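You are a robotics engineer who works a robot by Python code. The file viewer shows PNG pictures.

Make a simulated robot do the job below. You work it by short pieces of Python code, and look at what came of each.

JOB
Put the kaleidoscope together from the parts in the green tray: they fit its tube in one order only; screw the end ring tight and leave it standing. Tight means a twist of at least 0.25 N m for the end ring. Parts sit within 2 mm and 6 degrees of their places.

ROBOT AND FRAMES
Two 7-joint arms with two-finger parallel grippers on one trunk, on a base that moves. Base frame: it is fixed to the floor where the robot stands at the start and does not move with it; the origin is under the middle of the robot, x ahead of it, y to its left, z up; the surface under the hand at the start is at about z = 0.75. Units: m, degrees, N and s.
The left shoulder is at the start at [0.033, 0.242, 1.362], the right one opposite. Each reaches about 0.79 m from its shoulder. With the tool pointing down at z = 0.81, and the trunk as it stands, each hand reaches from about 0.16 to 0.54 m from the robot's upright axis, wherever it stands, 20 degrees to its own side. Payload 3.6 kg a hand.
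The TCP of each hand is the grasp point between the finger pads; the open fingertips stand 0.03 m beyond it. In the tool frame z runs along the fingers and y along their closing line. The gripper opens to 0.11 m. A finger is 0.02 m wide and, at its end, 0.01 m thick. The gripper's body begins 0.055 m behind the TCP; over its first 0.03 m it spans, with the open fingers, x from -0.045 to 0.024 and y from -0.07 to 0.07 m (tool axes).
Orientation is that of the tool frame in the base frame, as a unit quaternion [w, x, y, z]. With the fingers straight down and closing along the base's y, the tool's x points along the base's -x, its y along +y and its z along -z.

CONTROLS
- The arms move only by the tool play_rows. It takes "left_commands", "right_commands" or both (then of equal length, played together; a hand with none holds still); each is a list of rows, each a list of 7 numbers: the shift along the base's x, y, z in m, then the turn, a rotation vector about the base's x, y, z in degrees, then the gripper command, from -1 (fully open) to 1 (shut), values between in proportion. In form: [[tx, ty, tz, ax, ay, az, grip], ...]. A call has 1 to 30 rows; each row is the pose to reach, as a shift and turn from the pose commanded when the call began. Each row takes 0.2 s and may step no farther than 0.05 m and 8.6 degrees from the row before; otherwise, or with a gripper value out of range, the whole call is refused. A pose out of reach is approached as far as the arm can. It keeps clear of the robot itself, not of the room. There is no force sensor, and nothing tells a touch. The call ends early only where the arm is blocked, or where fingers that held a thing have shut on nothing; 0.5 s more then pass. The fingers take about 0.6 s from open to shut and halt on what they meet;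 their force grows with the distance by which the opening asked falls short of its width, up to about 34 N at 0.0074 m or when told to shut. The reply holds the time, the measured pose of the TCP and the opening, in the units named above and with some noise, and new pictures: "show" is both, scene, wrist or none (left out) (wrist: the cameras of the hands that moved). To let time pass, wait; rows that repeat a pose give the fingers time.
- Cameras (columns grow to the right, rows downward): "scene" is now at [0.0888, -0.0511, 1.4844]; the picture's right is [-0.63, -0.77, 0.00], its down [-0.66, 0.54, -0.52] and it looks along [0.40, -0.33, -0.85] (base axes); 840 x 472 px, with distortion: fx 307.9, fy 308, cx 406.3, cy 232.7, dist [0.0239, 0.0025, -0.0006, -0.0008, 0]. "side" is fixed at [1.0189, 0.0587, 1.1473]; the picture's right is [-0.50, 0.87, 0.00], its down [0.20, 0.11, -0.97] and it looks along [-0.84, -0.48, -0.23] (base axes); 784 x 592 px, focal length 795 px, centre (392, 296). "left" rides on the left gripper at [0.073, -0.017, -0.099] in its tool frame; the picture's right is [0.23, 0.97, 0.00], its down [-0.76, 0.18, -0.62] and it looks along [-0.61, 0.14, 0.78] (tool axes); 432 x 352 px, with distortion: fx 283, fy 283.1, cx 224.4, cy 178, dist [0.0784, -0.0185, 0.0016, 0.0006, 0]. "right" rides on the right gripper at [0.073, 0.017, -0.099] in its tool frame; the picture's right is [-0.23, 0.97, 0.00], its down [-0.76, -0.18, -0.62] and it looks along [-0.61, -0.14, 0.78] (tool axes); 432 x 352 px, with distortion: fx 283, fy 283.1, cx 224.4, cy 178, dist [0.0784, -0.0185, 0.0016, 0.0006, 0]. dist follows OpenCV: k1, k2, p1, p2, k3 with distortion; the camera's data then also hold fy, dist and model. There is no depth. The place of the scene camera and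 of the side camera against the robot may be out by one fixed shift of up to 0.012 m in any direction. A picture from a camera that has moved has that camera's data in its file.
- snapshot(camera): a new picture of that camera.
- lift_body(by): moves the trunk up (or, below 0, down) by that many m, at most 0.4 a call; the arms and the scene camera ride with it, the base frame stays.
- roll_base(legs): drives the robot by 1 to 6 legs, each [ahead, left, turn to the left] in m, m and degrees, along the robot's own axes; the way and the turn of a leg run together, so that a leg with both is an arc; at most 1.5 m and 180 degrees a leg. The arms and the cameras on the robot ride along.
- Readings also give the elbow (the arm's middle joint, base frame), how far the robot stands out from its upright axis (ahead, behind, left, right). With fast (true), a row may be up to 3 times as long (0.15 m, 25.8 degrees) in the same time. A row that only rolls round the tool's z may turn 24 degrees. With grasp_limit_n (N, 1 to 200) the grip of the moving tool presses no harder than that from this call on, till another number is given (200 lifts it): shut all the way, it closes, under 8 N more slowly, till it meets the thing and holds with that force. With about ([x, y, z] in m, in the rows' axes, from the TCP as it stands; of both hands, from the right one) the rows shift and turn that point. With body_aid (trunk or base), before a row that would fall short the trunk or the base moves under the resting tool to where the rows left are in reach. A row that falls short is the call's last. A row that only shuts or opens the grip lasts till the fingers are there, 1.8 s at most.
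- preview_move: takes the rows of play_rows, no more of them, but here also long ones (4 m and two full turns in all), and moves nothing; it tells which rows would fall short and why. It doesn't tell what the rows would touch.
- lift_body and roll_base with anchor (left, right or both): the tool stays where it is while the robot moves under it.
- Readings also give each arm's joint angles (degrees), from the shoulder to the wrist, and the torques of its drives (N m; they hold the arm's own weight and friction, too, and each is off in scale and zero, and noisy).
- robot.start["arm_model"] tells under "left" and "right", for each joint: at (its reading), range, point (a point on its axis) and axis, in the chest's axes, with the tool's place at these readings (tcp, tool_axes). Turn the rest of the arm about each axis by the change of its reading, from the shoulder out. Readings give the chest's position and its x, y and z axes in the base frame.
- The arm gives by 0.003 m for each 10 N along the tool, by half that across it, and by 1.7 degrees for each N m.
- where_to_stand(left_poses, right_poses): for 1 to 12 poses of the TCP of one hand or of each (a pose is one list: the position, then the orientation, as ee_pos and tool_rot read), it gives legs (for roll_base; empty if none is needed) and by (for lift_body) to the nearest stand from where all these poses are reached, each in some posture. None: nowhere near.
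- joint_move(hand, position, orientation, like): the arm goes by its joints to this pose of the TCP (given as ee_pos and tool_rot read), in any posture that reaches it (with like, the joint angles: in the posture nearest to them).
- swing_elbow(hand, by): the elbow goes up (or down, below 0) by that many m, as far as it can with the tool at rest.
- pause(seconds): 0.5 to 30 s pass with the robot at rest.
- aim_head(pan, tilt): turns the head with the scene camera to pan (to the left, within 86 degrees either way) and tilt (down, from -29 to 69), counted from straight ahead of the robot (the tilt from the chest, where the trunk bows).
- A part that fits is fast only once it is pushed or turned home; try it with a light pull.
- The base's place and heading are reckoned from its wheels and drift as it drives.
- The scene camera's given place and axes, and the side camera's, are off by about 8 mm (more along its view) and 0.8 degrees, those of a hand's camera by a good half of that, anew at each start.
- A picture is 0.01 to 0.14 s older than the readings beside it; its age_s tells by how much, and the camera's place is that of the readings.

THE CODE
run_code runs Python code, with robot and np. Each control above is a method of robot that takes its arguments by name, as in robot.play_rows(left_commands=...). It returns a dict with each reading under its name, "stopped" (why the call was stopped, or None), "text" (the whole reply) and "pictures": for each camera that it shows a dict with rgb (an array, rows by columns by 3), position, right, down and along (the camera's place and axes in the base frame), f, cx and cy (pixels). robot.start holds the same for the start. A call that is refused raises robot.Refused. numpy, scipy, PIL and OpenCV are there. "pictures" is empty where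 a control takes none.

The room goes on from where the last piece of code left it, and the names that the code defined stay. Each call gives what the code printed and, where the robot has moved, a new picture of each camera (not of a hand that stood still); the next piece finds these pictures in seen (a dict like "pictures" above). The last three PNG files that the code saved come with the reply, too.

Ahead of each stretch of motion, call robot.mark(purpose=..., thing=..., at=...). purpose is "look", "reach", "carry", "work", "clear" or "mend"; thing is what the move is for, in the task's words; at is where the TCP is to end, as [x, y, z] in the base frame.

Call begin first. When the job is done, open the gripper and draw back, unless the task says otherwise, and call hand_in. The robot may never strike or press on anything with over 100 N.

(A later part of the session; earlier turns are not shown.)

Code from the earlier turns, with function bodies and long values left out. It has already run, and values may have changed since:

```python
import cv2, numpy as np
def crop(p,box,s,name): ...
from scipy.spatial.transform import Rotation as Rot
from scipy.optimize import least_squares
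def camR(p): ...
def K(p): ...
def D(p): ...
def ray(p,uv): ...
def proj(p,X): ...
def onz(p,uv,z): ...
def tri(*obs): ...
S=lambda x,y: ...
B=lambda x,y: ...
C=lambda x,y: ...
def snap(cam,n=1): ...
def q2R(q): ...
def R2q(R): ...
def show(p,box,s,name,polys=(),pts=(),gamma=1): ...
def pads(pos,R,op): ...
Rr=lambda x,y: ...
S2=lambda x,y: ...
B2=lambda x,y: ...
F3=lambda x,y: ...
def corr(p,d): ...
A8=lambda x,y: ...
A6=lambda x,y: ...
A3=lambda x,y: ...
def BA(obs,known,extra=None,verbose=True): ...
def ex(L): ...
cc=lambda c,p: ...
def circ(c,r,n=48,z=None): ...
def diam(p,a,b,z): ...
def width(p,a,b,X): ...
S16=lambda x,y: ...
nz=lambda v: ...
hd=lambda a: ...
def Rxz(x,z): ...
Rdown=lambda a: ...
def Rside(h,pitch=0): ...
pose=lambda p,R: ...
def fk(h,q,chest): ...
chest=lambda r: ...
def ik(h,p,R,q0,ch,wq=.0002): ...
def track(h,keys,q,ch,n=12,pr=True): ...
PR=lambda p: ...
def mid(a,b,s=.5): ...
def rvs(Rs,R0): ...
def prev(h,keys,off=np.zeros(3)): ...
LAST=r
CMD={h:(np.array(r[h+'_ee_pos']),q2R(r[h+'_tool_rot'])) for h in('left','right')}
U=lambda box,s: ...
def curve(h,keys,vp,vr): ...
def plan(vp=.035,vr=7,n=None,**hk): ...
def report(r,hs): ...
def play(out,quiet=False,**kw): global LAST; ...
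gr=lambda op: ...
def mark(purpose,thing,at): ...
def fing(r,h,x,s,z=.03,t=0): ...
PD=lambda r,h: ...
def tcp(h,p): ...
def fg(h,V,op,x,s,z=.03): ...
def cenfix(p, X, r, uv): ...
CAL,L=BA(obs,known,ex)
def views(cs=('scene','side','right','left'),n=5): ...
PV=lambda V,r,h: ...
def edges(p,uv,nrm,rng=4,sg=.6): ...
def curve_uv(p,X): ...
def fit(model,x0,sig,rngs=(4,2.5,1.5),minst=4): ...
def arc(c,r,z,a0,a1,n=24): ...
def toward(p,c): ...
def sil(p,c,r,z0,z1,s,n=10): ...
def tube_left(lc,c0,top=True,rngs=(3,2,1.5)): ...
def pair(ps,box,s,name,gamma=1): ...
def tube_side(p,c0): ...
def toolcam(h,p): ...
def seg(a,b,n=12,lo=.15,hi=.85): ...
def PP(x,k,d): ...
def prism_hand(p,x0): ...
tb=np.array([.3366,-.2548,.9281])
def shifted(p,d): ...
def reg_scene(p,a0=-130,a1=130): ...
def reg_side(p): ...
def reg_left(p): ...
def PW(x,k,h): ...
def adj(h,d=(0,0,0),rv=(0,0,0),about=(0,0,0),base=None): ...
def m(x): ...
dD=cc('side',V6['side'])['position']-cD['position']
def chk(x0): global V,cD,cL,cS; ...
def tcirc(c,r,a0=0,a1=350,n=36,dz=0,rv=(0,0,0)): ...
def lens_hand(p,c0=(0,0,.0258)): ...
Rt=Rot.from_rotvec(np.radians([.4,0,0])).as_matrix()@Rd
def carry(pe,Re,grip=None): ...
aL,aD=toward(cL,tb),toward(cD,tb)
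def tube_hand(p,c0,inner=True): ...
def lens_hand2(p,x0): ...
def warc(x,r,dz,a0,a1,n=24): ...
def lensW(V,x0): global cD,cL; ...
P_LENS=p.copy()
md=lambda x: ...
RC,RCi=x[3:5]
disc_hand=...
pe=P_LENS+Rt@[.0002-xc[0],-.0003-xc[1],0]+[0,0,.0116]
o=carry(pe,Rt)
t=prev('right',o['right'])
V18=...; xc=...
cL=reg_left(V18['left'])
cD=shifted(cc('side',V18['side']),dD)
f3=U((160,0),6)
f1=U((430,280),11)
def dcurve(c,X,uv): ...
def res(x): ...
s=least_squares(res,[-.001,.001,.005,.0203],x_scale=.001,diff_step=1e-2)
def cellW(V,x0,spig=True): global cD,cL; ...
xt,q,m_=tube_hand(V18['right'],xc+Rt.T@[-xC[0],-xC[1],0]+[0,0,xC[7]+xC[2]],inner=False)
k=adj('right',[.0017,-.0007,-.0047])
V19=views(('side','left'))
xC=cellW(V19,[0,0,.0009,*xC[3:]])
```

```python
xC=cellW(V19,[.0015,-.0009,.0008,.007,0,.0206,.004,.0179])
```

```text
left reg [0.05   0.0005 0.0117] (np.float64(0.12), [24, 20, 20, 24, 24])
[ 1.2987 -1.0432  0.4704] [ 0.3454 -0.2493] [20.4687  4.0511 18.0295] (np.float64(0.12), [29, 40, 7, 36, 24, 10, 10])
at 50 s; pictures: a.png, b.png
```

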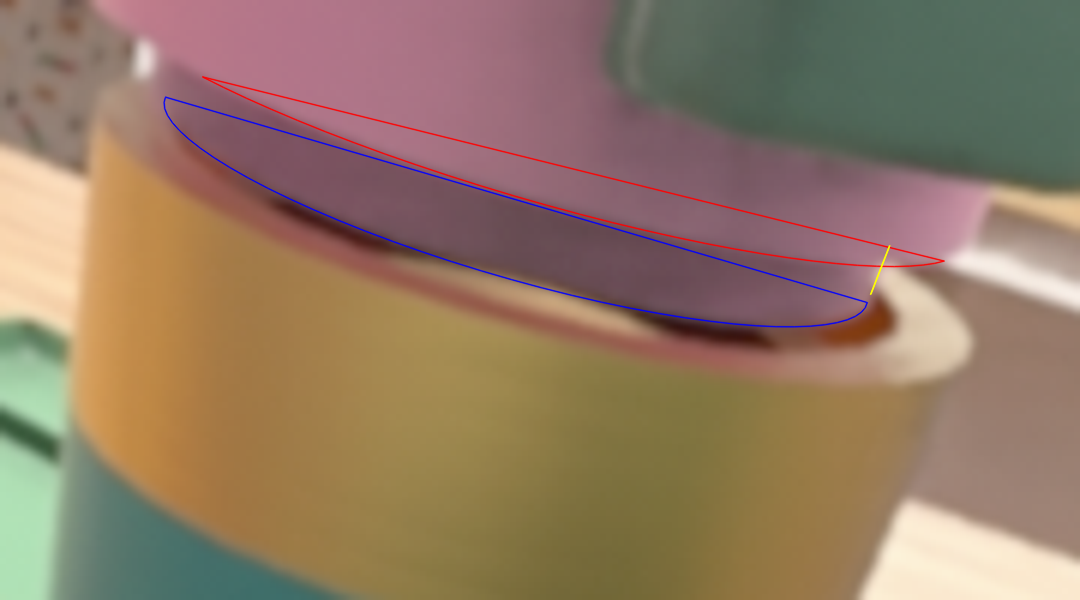

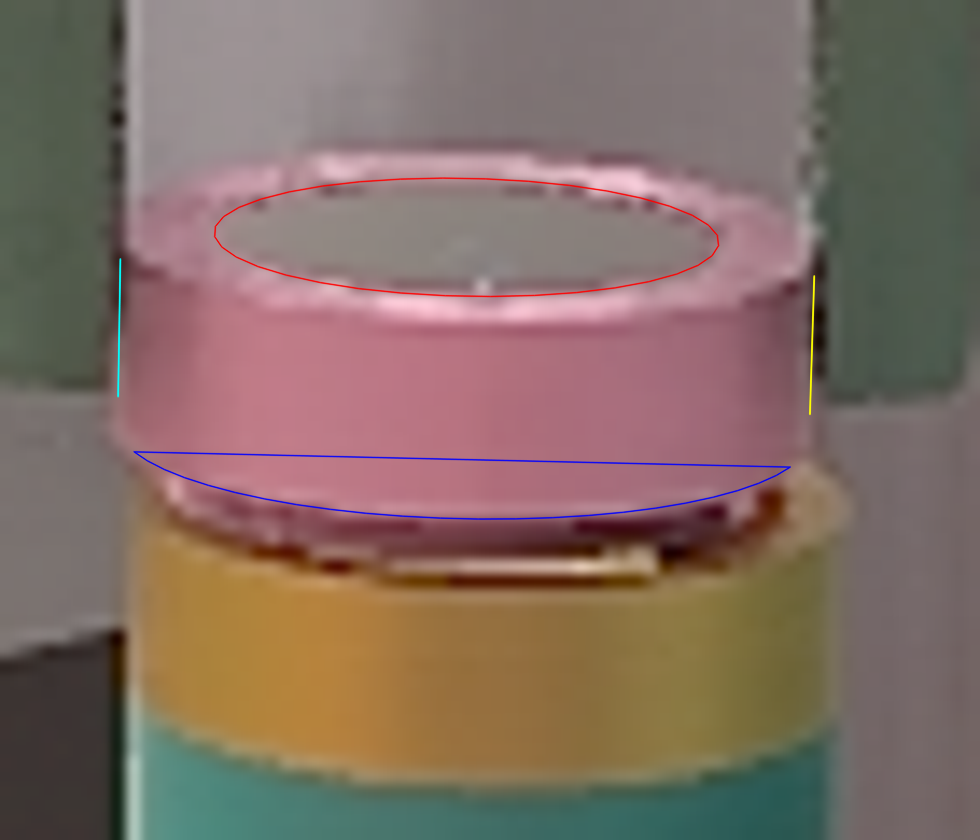

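```python
k=adj('right',[-.0012,.0009,0]);play(plan(n=2,right=[k]));V20=views(('side','left'))
xC=cellW(V20,[0,0,.0005,.006,0,.0205,.004,.018])
if np.linalg.norm(xC[:2])<.0004:
    k=adj('right',[0,0,-xC[2]-.0043]);play(plan(n=4,right=[k]));V21=views(('side','left','right'))
    disc_hand(V21['right'],xc,RC,RCi)
    xC=cellW(V21,[0,0,-.004,.006,0,.0205,.004,.018],spig=False)
```

```text
right pos [0.3355, -0.2524, 0.9668] err mm [-0.8  1.1 -0.3] deg [-0.09  0.19  0.07] open 0.0473 
  q [-32.0, 124.9, 34.3, 141.2, -103.3, 73.1, 25.9] 
  tq [8.62, 5.4, 5.24, -0.66, -0.06, -0.1, 0.01]
t 50.8 stopped None chest [0.0614, -0.0007, 1.1634]
left reg [0.05   0.0006 0.0118] (np.float64(0.11), [24, 20, 20, 24, 24])
[-0.1097  1.2175  0.1405] [ 0.4218 -0.0352] [20.576   3.2116 17.3698] (np.float64(0.11), [30, 40, 4, 36, 24, 10, 10])
at 51 s; pictures: scene, side, a.png, b.png
```

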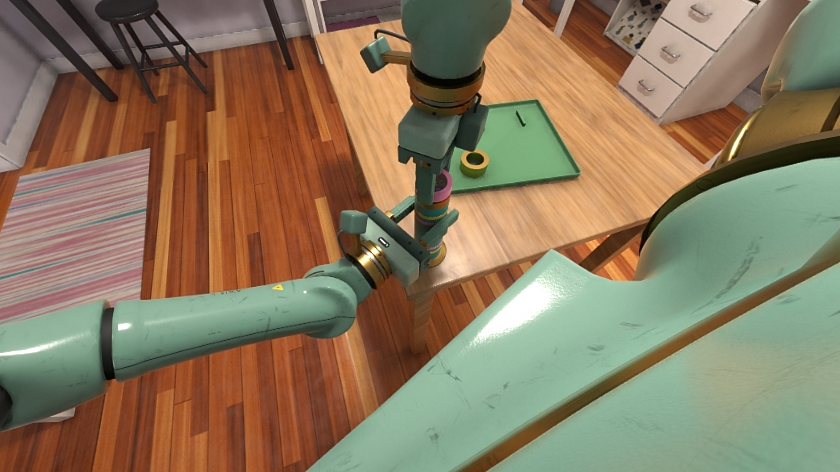

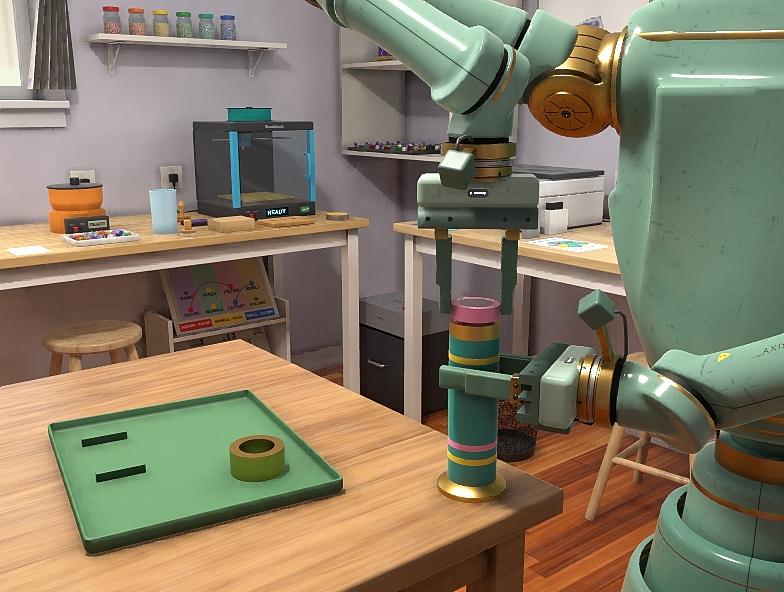

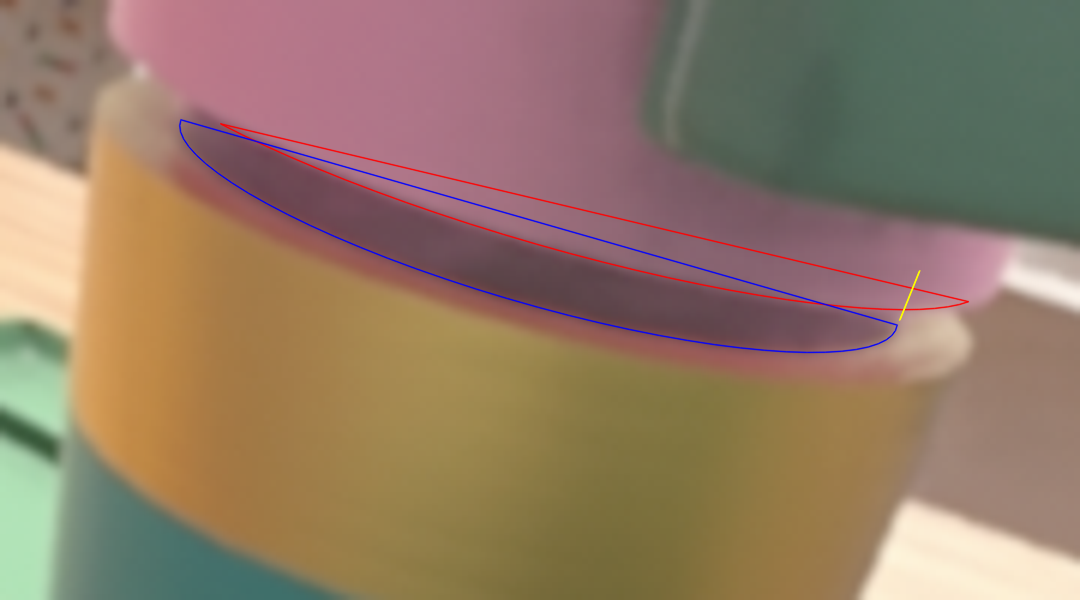

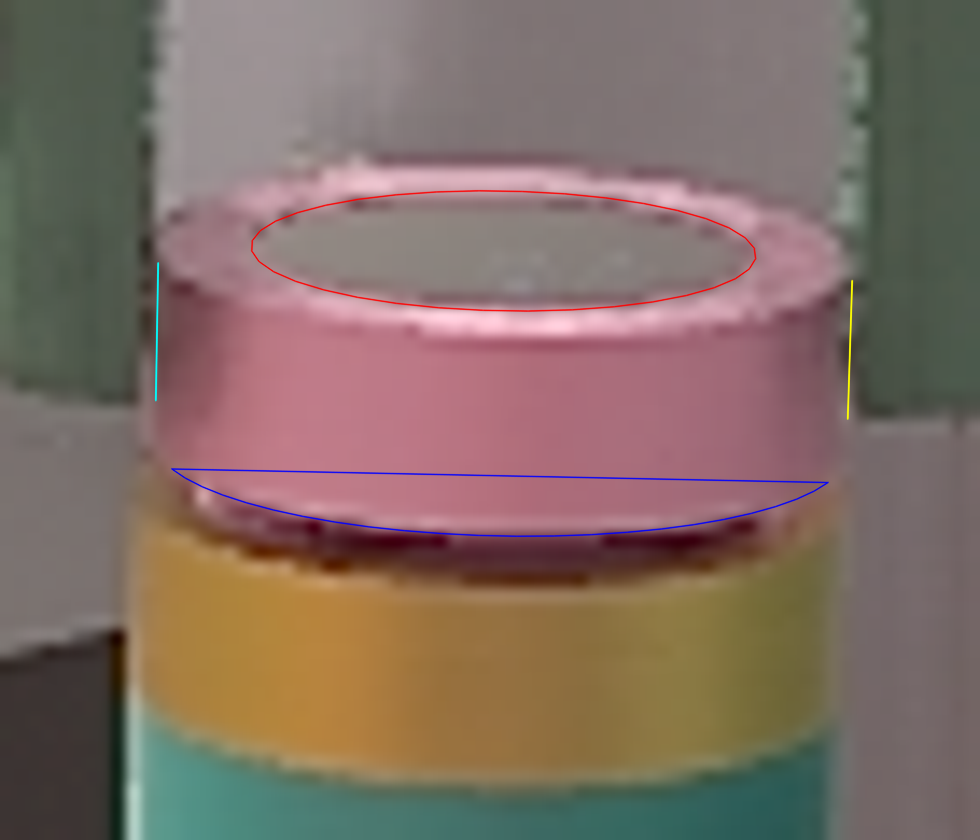

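```python
k=adj('right',[0,-.0003,-.0039]);mark('carry','bead cell',k[0]);play(plan(n=4,right=[k]));V21=views(('side','left','right'))
disc_hand(V21['right'],xc,RC,RCi)
xC=cellW(V21,[0,.0005,-.004,.006,0,.0205,.004,.018],spig=False)
```

```text
right pos [0.3371, -0.2533, 0.9634] err mm [0.8 0.5 0.2] deg [-0.09  0.19  0.18] open 0.0473 
  q [-33.7, 124.3, 35.2, 141.0, -104.7, 73.8, 26.0] 
  tq [8.68, 4.76, 5.35, -0.86, -0.07, -0.11, 0.04]
t 51.8 stopped None chest [0.0616, 0.0002, 1.1646]
in hand [-0.0007 -0.      0.0217] (np.float64(0.1), [35, 36, 36])
left reg [0.0501 0.0006 0.0118] (np.float64(0.2), [24, 20, 20, 24, 24])
[-0.5552  0.1399 -3.8641] [-0.124  -0.5926] [20.5     3.9676 18.0499] (np.float64(0.11), [30, 36, 24, 10, 10])
at 52 s; pictures: scene, right, side, a.png, b.png
```

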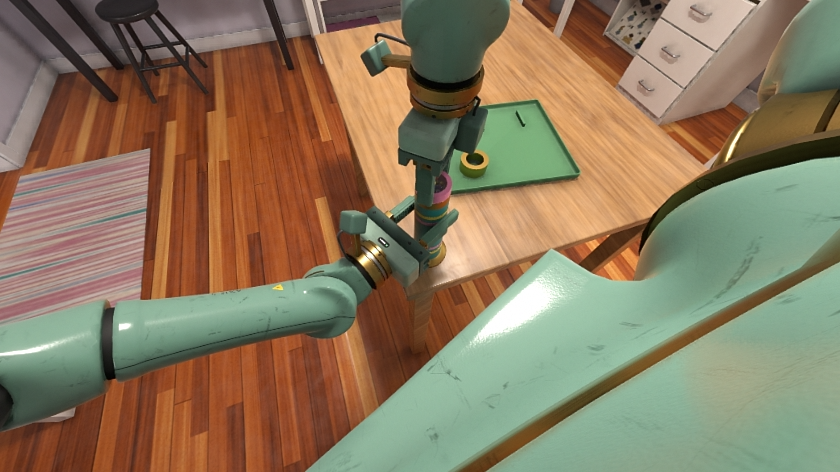

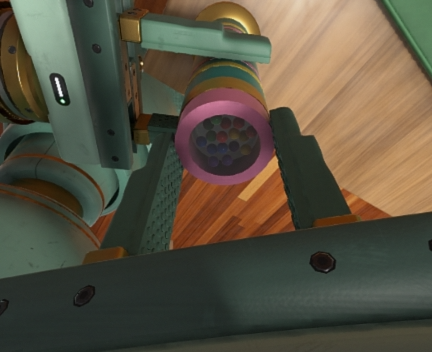

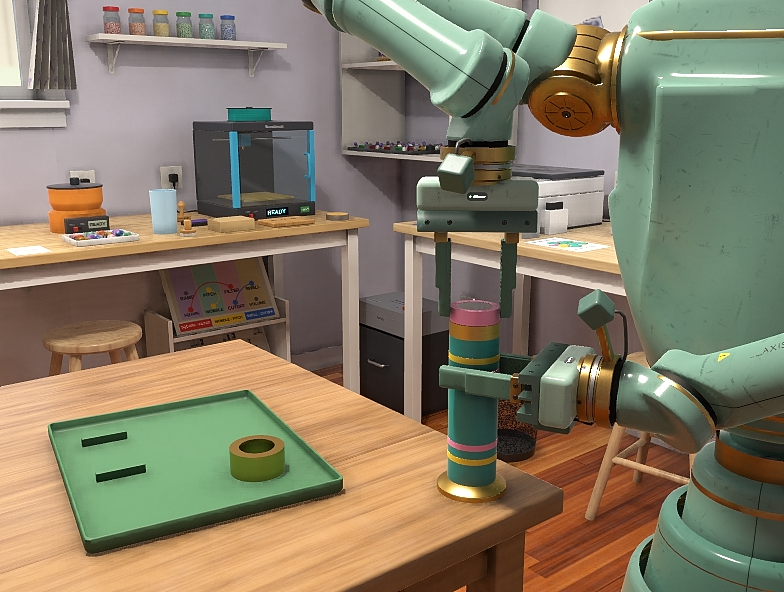

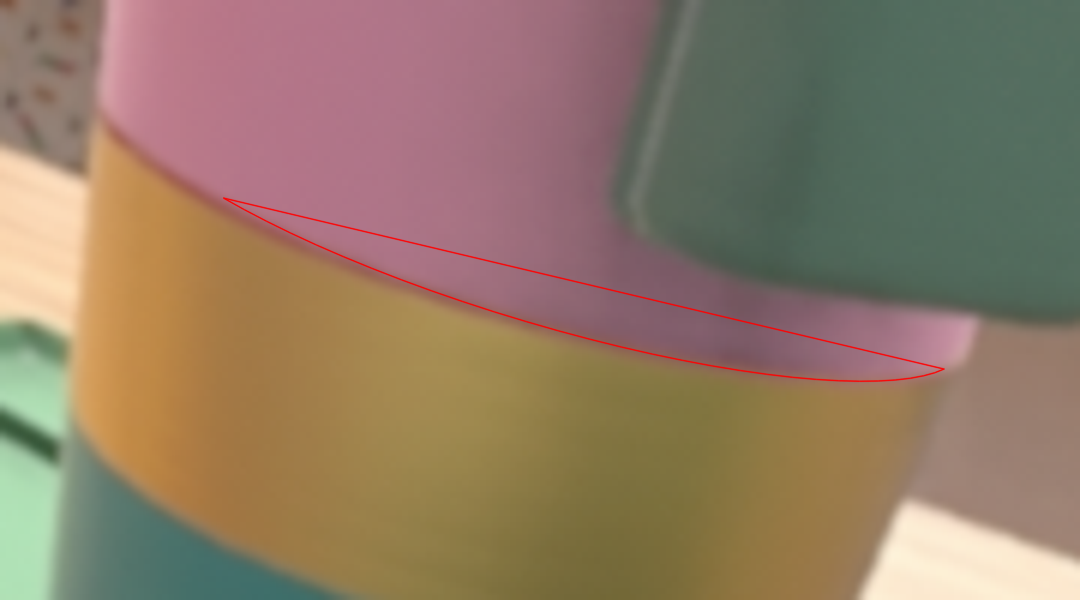

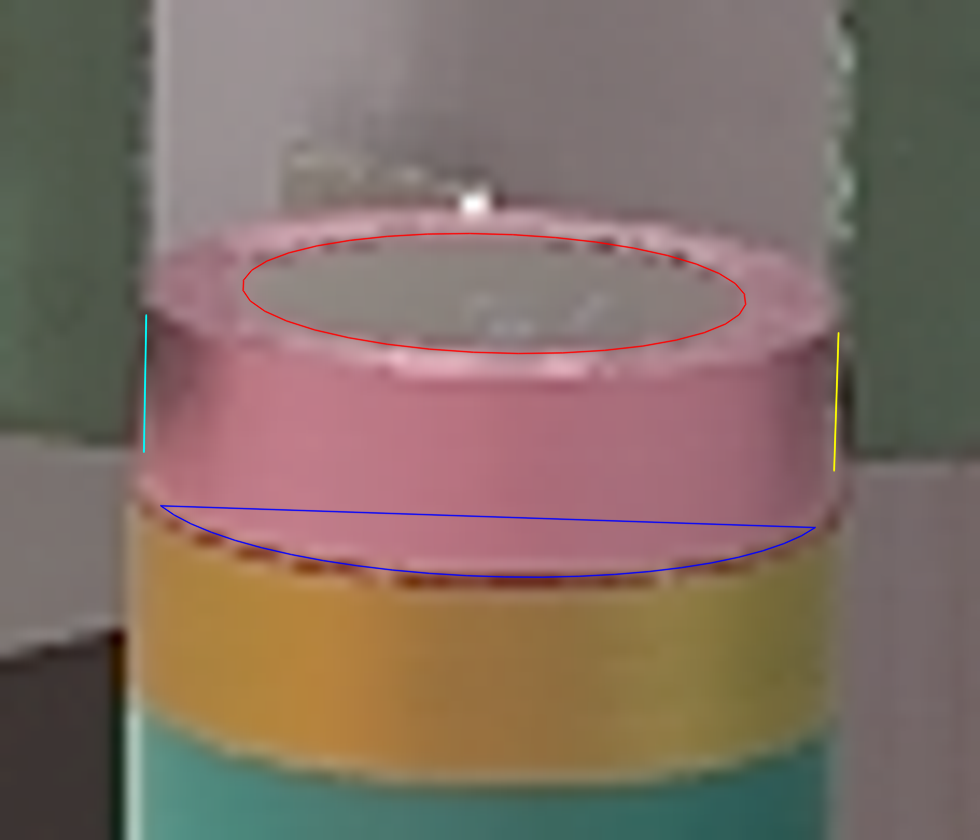

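```python
P_CELL=CMD['right'][0].copy();er=L['endring'];tilt=Rot.from_rotvec(np.radians([.4,0,0])).as_matrix()
RT=lambda a:tilt@Rdown(a)
pa=np.array([er[0]-.001,er[1]-.0005,.824])
seq=[(P_CELL+[0,0,.03],Rt),(np.array([.36,-.34,.98]),Rdown(55)),(pa,Rdown(115)),(pa-[0,0,.03],Rdown(115)),(np.array([.39,-.39,.96]),Rdown(150)),(P_CELL+[0,0,.04],RT(205)),(P_CELL,RT(205))]+[(P_CELL-[0,0,.007],RT(a)) for a in range(175,-110,-40)]
print(prev('right',seq))
track('right',seq,LAST['right_joint angles'],chest(LAST),n=6);
```

```text
every row is in reach
right [ -28.  123.   36.  141. -100.   78.   22.] 0.0 elbow [ 0.21 -0.49  1.29] wrist [ 0.34 -0.26  1.18]
right [ -16.  112.   19.  132. -105.   84.  -30.] 0.0 elbow [ 0.16 -0.53  1.26] wrist [ 0.36 -0.34  1.17]
right [ -50.  115.   20.   99.  -96.   55. -107.] 0.0 elbow [ 0.22 -0.52  1.21] wrist [ 0.42 -0.46  1.01]
right [ -58.  117.   23.   96.  -95.   49. -105.] 0.0 elbow [ 0.23 -0.51  1.19] wrist [ 0.42 -0.46  0.98]
right [ -14.  116.    7.  122.  -98.   73. -134.] 0.0 elbow [ 0.17 -0.52  1.28] wrist [ 0.39 -0.39  1.15]
right [ -19.  130.   27.  141.  -91.   69. -159.] 0.0 elbow [ 0.21 -0.47  1.33] wrist [ 0.34 -0.26  1.19]
right [ -27.  131.   25.  141.  -99.   63. -152.] 0.0 elbow [ 0.23 -0.47  1.32] wrist [ 0.34 -0.26  1.15]
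right [ -29.  130.   27.  141. -101.   64. -121.] 0.0 elbow [ 0.23 -0.47  1.31] wrist [ 0.34 -0.26  1.15]
right [ -31.  128.   29.  141. -103.   67.  -81.] 0.0 elbow [ 0.23 -0.48  1.3 ] wrist [ 0.34 -0.26  1.15]
right [ -33.  126.   32.  141. -105.   70.  -42.] 0.0 elbow [ 0.23 -0.49  1.29] wrist [ 0.34 -0.26  1.15]
right [ -36.  124.   35.  141. -107.   74.   -3.] 0.0 elbow [ 0.23 -0.49  1.28] wrist [ 0.34 -0.26  1.15]
right [ -38.  122.   39.  141. -109.   77.   36.] 0.0 elbow [ 0.23 -0.5   1.26] wrist [ 0.34 -0.26  1.15]
right [ -41.  120.   42.  141. -110.   80.   75.] 0.0 elbow [ 0.23 -0.5   1.25] wrist [ 0.34 -0.26  1.15]
right [ -45.  118.   46.  141. -112.   83.  114.] 0.0 elbow [ 0.23 -0.51  1.24] wrist [ 0.34 -0.26  1.15]
right [ -48.  117.   50.  141. -114.   86.  153.] 0.0 elbow [ 0.23 -0.51  1.23] wrist [ 0.34 -0.26  1.15]
at 52 s; pictures: scene, side
```

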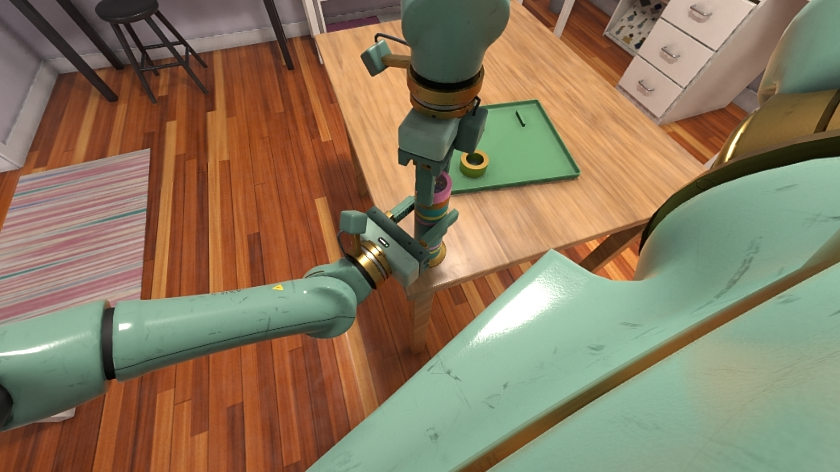

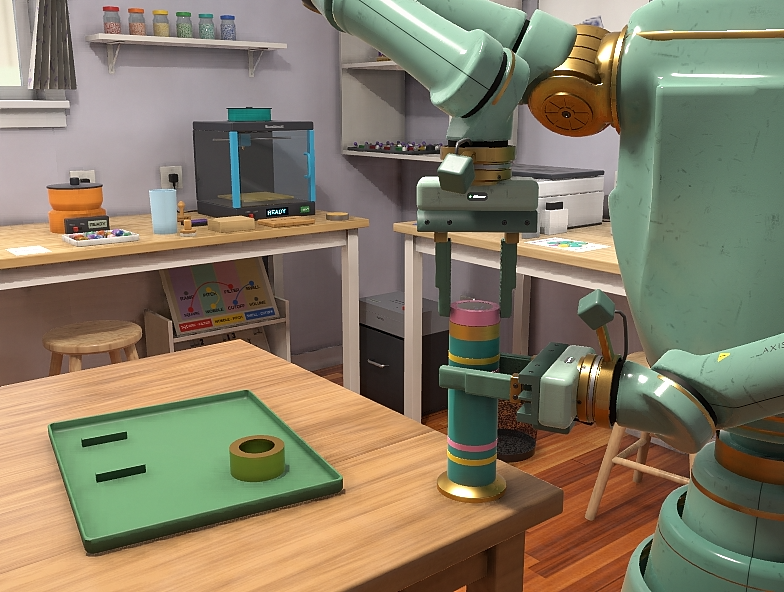

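```python
p,R=CMD['right'];mark('clear','bead cell',p+[0,0,.022])
play({'right':[(p,R,gr(.056)),(p+[0,0,.008],R,gr(.066)),(p+[0,0,.022],R,gr(.074))]},quiet=True)
o=plan(vp=.03,right=[([.36,-.34,.985],Rdown(55)),([pa[0]-.008,-.445,.89],Rdown(100)),(pa,Rdown(115))])
mark('reach','end ring',pa-[0,0,.03]);R22=play(o);V22=views()
xC=cellW(V22,[0,.0005,-.004,.006,0,.0205,.004,.018],spig=False)
show(cc('right',V22['right']),(130,50,330,220),5,'c.png',[circ(er,.0285),circ(er,.0185)],gamma=.7)
```

```text
right pos [0.4228, -0.466, 0.8238] err mm [-0.7 -1.3 -0.2] deg [-0.06 -0.1   0.07] open 0.074 
  q [-49.6, 115.1, 19.1, 99.1, -95.9, 54.4, -106.7] 
  tq [9.82, 7.08, 5.75, -0.8, -0.05, -0.12, 0.03]
t 56.6 stopped None chest [0.0614, 0.0002, 1.1643]
left reg [0.0501 0.0006 0.0118] (np.float64(0.14), [24, 20, 20, 24, 24])
[-0.1901  0.1631 -4.1656] [ 0.5336 -0.1798] [20.5     3.8339 18.1285] (np.float64(0.12), [30, 36, 24, 10, 10])
at 57 s; pictures: scene, right, left, side, a.png, b.png, c.png
```

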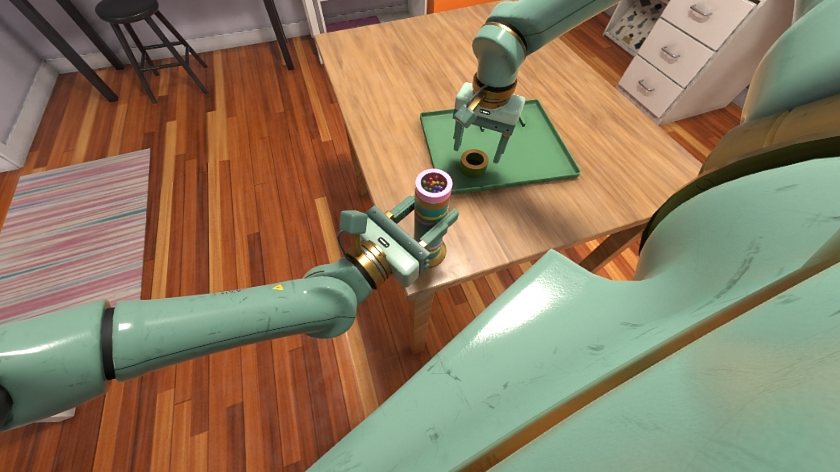

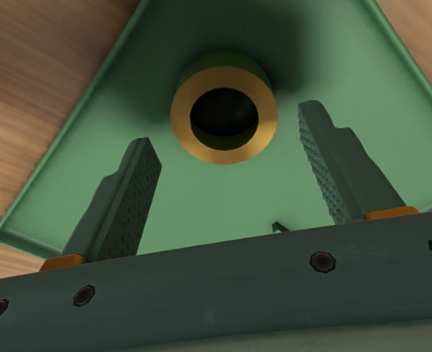

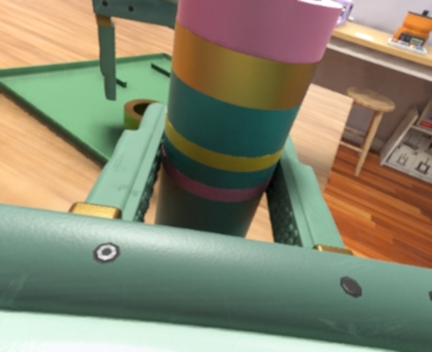

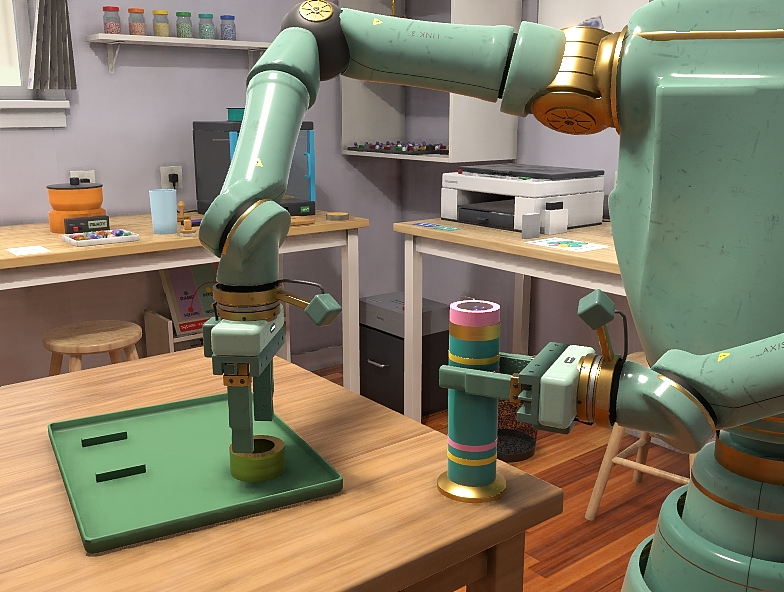

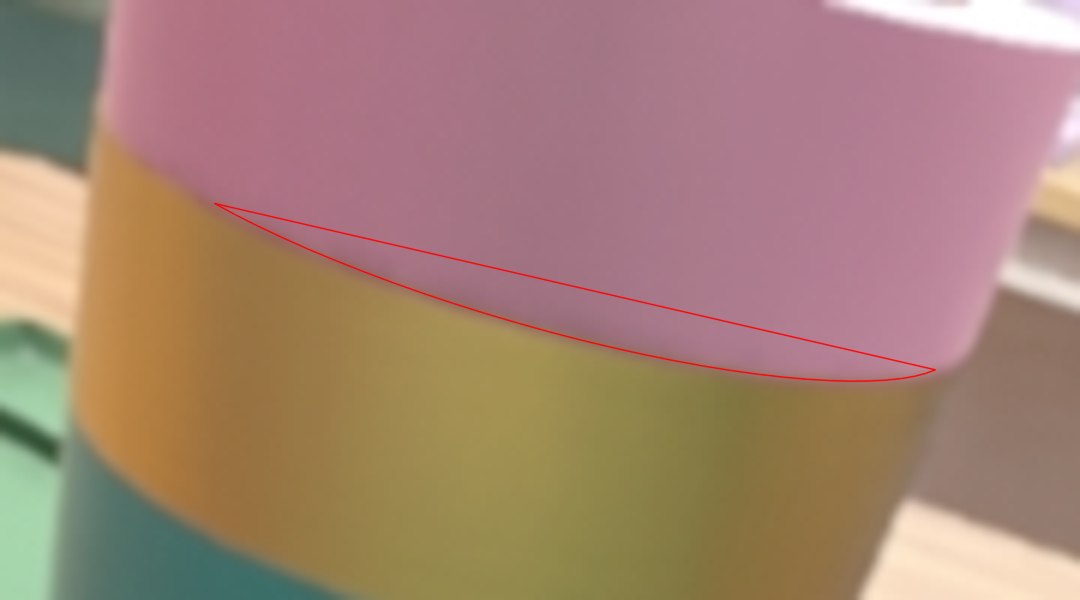

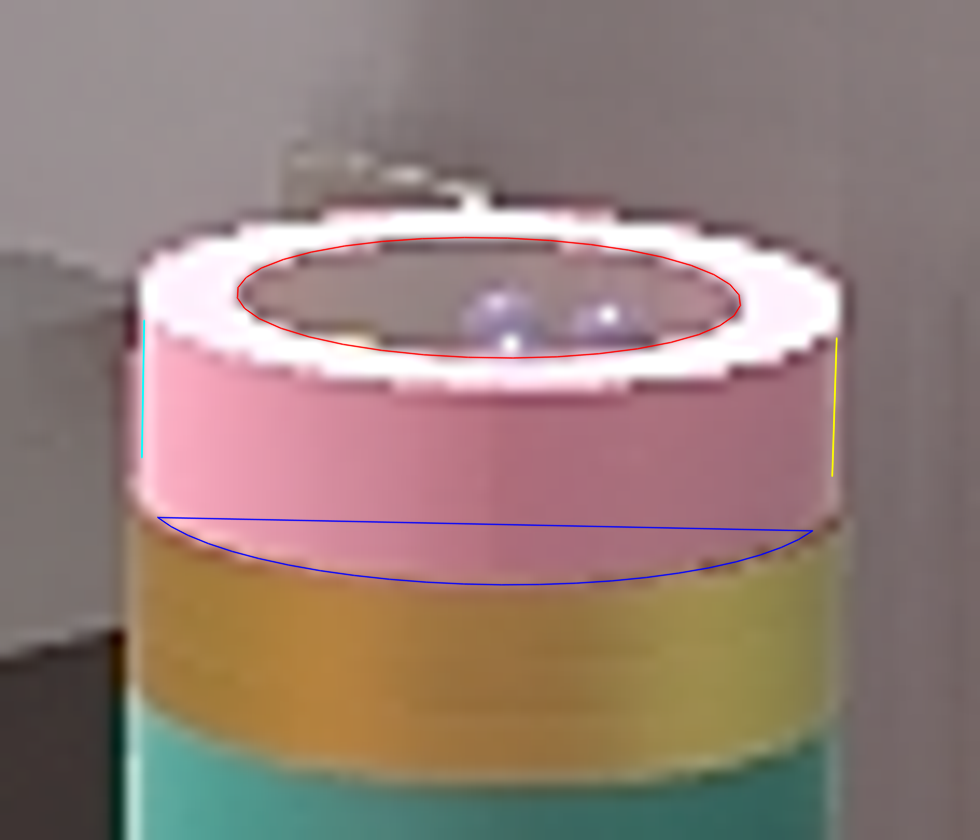

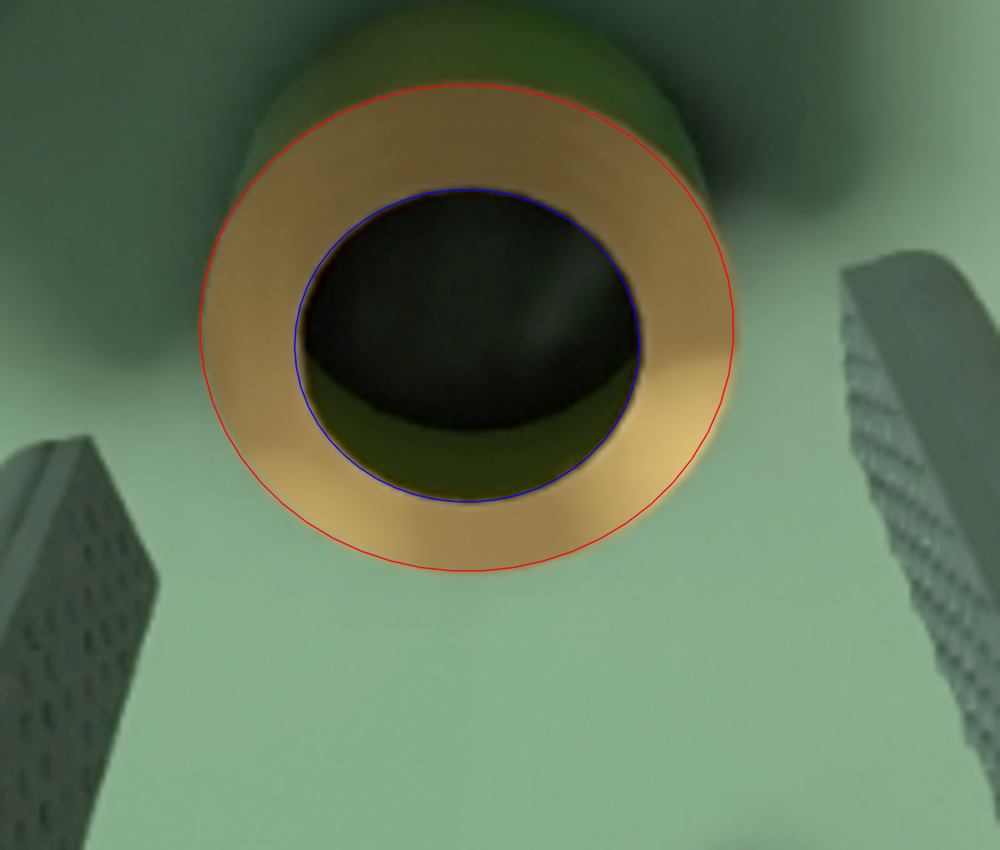

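```python
q=toolcam('right',V22['right']);t,R=tcp('right',V22['right']);c0=R.T@(er-t);print(c0)
for z in(.041,.042,.043):
    x,i=fit(lambda x:[(q,tcirc(x,x[3])),(q,tcirc(x,x[4]))],[c0[0]+(c0[2]-z)*.55,c0[1]+.0004,z,.0285,.0183],np.array([.002,.002,.00005,.001,.001]),rngs=(3,1.5,1));print(x,i)
show(cc('side',V22['side']),(215,385,305,490),10,'a.png',[circ(er,.0285)]+pads(t,R,.074)+pads(t,R,.092),gamma=.7)
```

```text
[0.0021 0.0001 0.0432]
[0.0031 0.0008 0.041  0.0283 0.0182] (np.float64(0.03), [36, 36])
[0.0026 0.0006 0.042  0.0285 0.0184] (np.float64(0.03), [36, 36])
[0.0021 0.0005 0.043  0.0287 0.0185] (np.float64(0.02), [36, 36])
at 57 s; pictures: a.png
```

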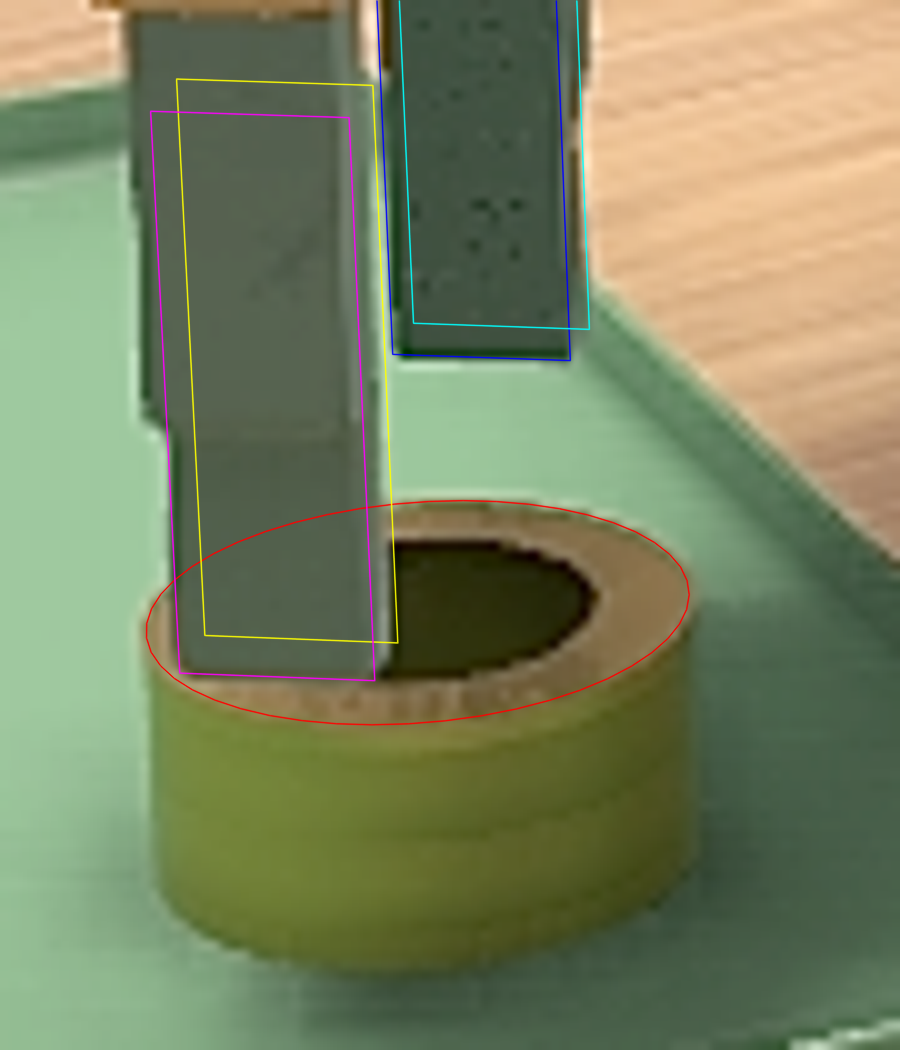

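```python
RR,RRi=.0287,.0185
p,R=CMD['right']
o=plan(vp=.008,right=[(p+R@[.002,.0004,.012],R,gr(.07)),(p+R@[.0023,.0005,.031],R,gr(.063))])
mark('reach','end ring',o['right'][-1][0]);play(o,quiet=True)
xr=disc_hand(snap('right',4),[0,0,.012],RR,RRi)
p,R=CMD['right'];rows=[]
if np.linalg.norm(xr[:2])>.0008: p=p+R@[xr[0]*.7,xr[1]*.7,0];rows.append((p,R,gr(.06)))
R23=play({'right':rows+[(p,R,1.)]},grasp_limit_n=20);V23=views(('right','side'))
xr=disc_hand(V23['right'],[0,0,.012],RR,RRi)
show(V23['side'],(215,385,305,490),10,'a.png',gamma=.7)
```

```text
in hand [-0.0011 -0.001   0.0117] (np.float64(0.07), [36, 36, 36])
right pos [0.4224, -0.4632, 0.7928] err mm [-0.3  0.2 -0.2] deg [-0.04  0.16  0.  ] open 0.0556 
  q [-58.3, 116.4, 23.4, 96.3, -95.9, 50.2, -104.5] 
  tq [10.88, 5.26, 4.4, -0.32, -0.05, 0.09, 0.1]
t 58.8 stopped None chest [0.0619, 0.0002, 1.163]
in hand [-0.0003  0.0001  0.0117] (np.float64(0.09), [36, 36, 36])
at 59 s; pictures: scene, right, left, side, a.png
```

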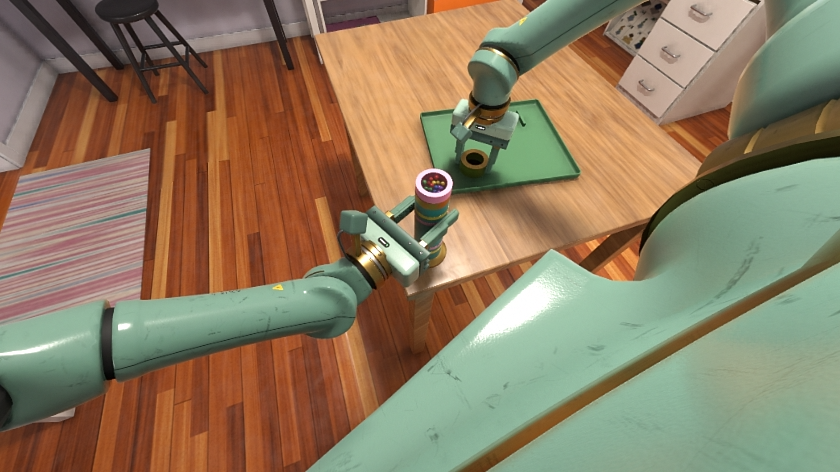

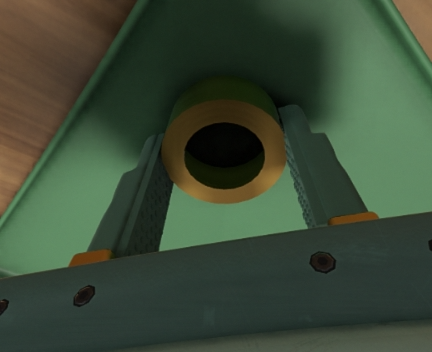

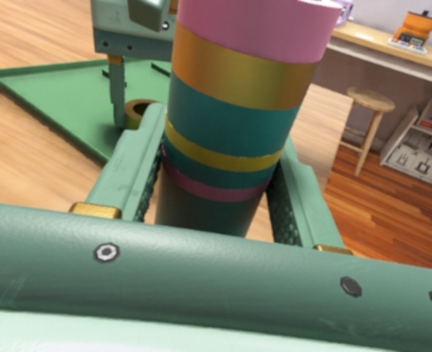

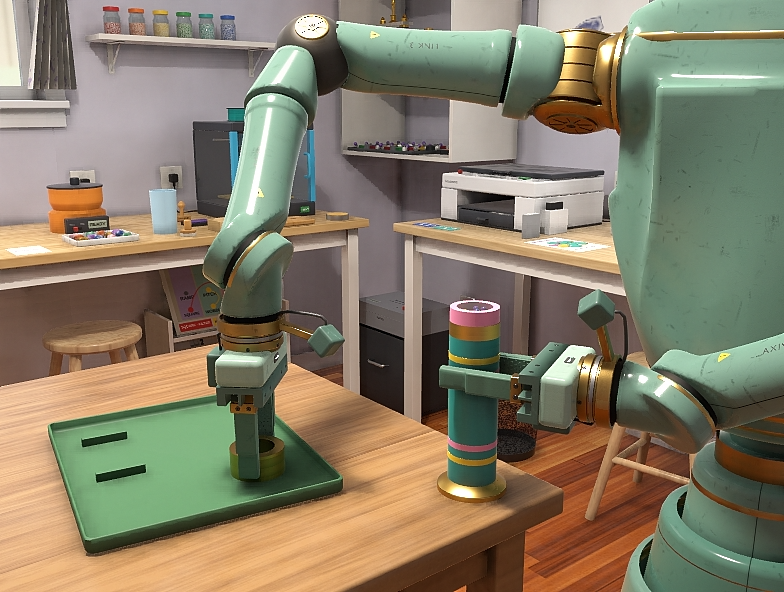

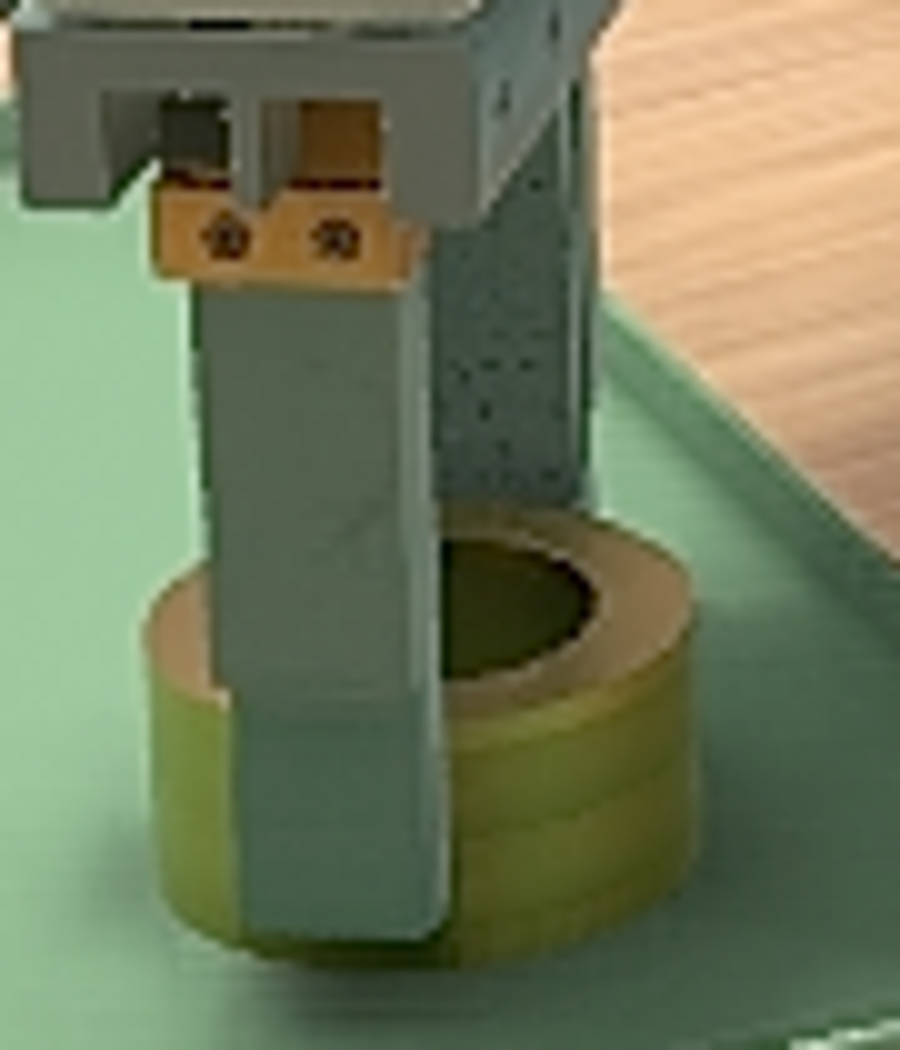

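```python
AX=P_CELL+Rt@[-.0007,0,0]+[.0003,0,0]
pe=AX-RT(205)@[xr[0],xr[1],0]+[0,0,.0203]
p,R=CMD['right'];d=pe-p
keys=[(p+[0,0,.03],R),([*(p+d*.2)[:2],.93],Rdown(145)),([*(p+d*.68)[:2],pe[2]+.018],Rdown(185)),(pe+[0,0,.008],RT(205)),(pe,RT(205))]
o=plan(vp=.028,right=keys);t=prev('right',o['right']);print(len(o['right']),t)
cl=[]
for p,R,g in o['right']:
    X=np.array([p+R@[x,y,-.055] for x in(-.045,.024) for y in(-.07,0,.07)]+[p+R@[.09,.017,-.075]]+[p+R@[0,y,.03] for y in(-.04,.04)]+list(p+tcirc([0,0,.038],.029)@R.T))
    cl.append(round(float(np.hypot(np.maximum(np.linalg.norm((X-tb)[:,:2],axis=1)-.025,0),np.maximum(X[:,2]-.9421,0)).min()),3))
print(cl)
if t.startswith('every') and min(cl[:-2])>.01:
    mark('carry','end ring',pe);R24=play(o);V24=views()
    xr=disc_hand(V24['right'],xr,RR,RRi)
    show(V24['right'],(140,40,310,220),6,'a.png',gamma=.7);show(V24['side'],(425,255,525,350),10,'b.png',gamma=.7);show(V24['scene'],(400,145,475,225),12,'c.png',gamma=.7)
```

```text
19 every row is in reach
[0.111, 0.111, 0.108, 0.101, 0.094, 0.093, 0.097, 0.103, 0.102, 0.092, 0.076, 0.059, 0.045, 0.032, 0.021, 0.02, 0.016, 0.012, 0.004]
right pos [0.3369, -0.255, 0.9833] err mm [ 1.1 -0.8 -0.2] deg [-0.2   0.16  0.07] open 0.0556 
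  q [-22.6, 129.8, 27.0, 141.0, -94.6, 67.5, -156.3] 
  tq [8.92, 5.31, 4.59, -0.95, -0.06, 0.03, 0.05]
t 63.1 stopped None chest [0.0625, -0.0004, 1.1623]
in hand [-0.0002 -0.      0.0116] (np.float64(0.11), [32, 36, 36])
at 63 s; pictures: scene, right, left, side, a.png, b.png, c.png
```

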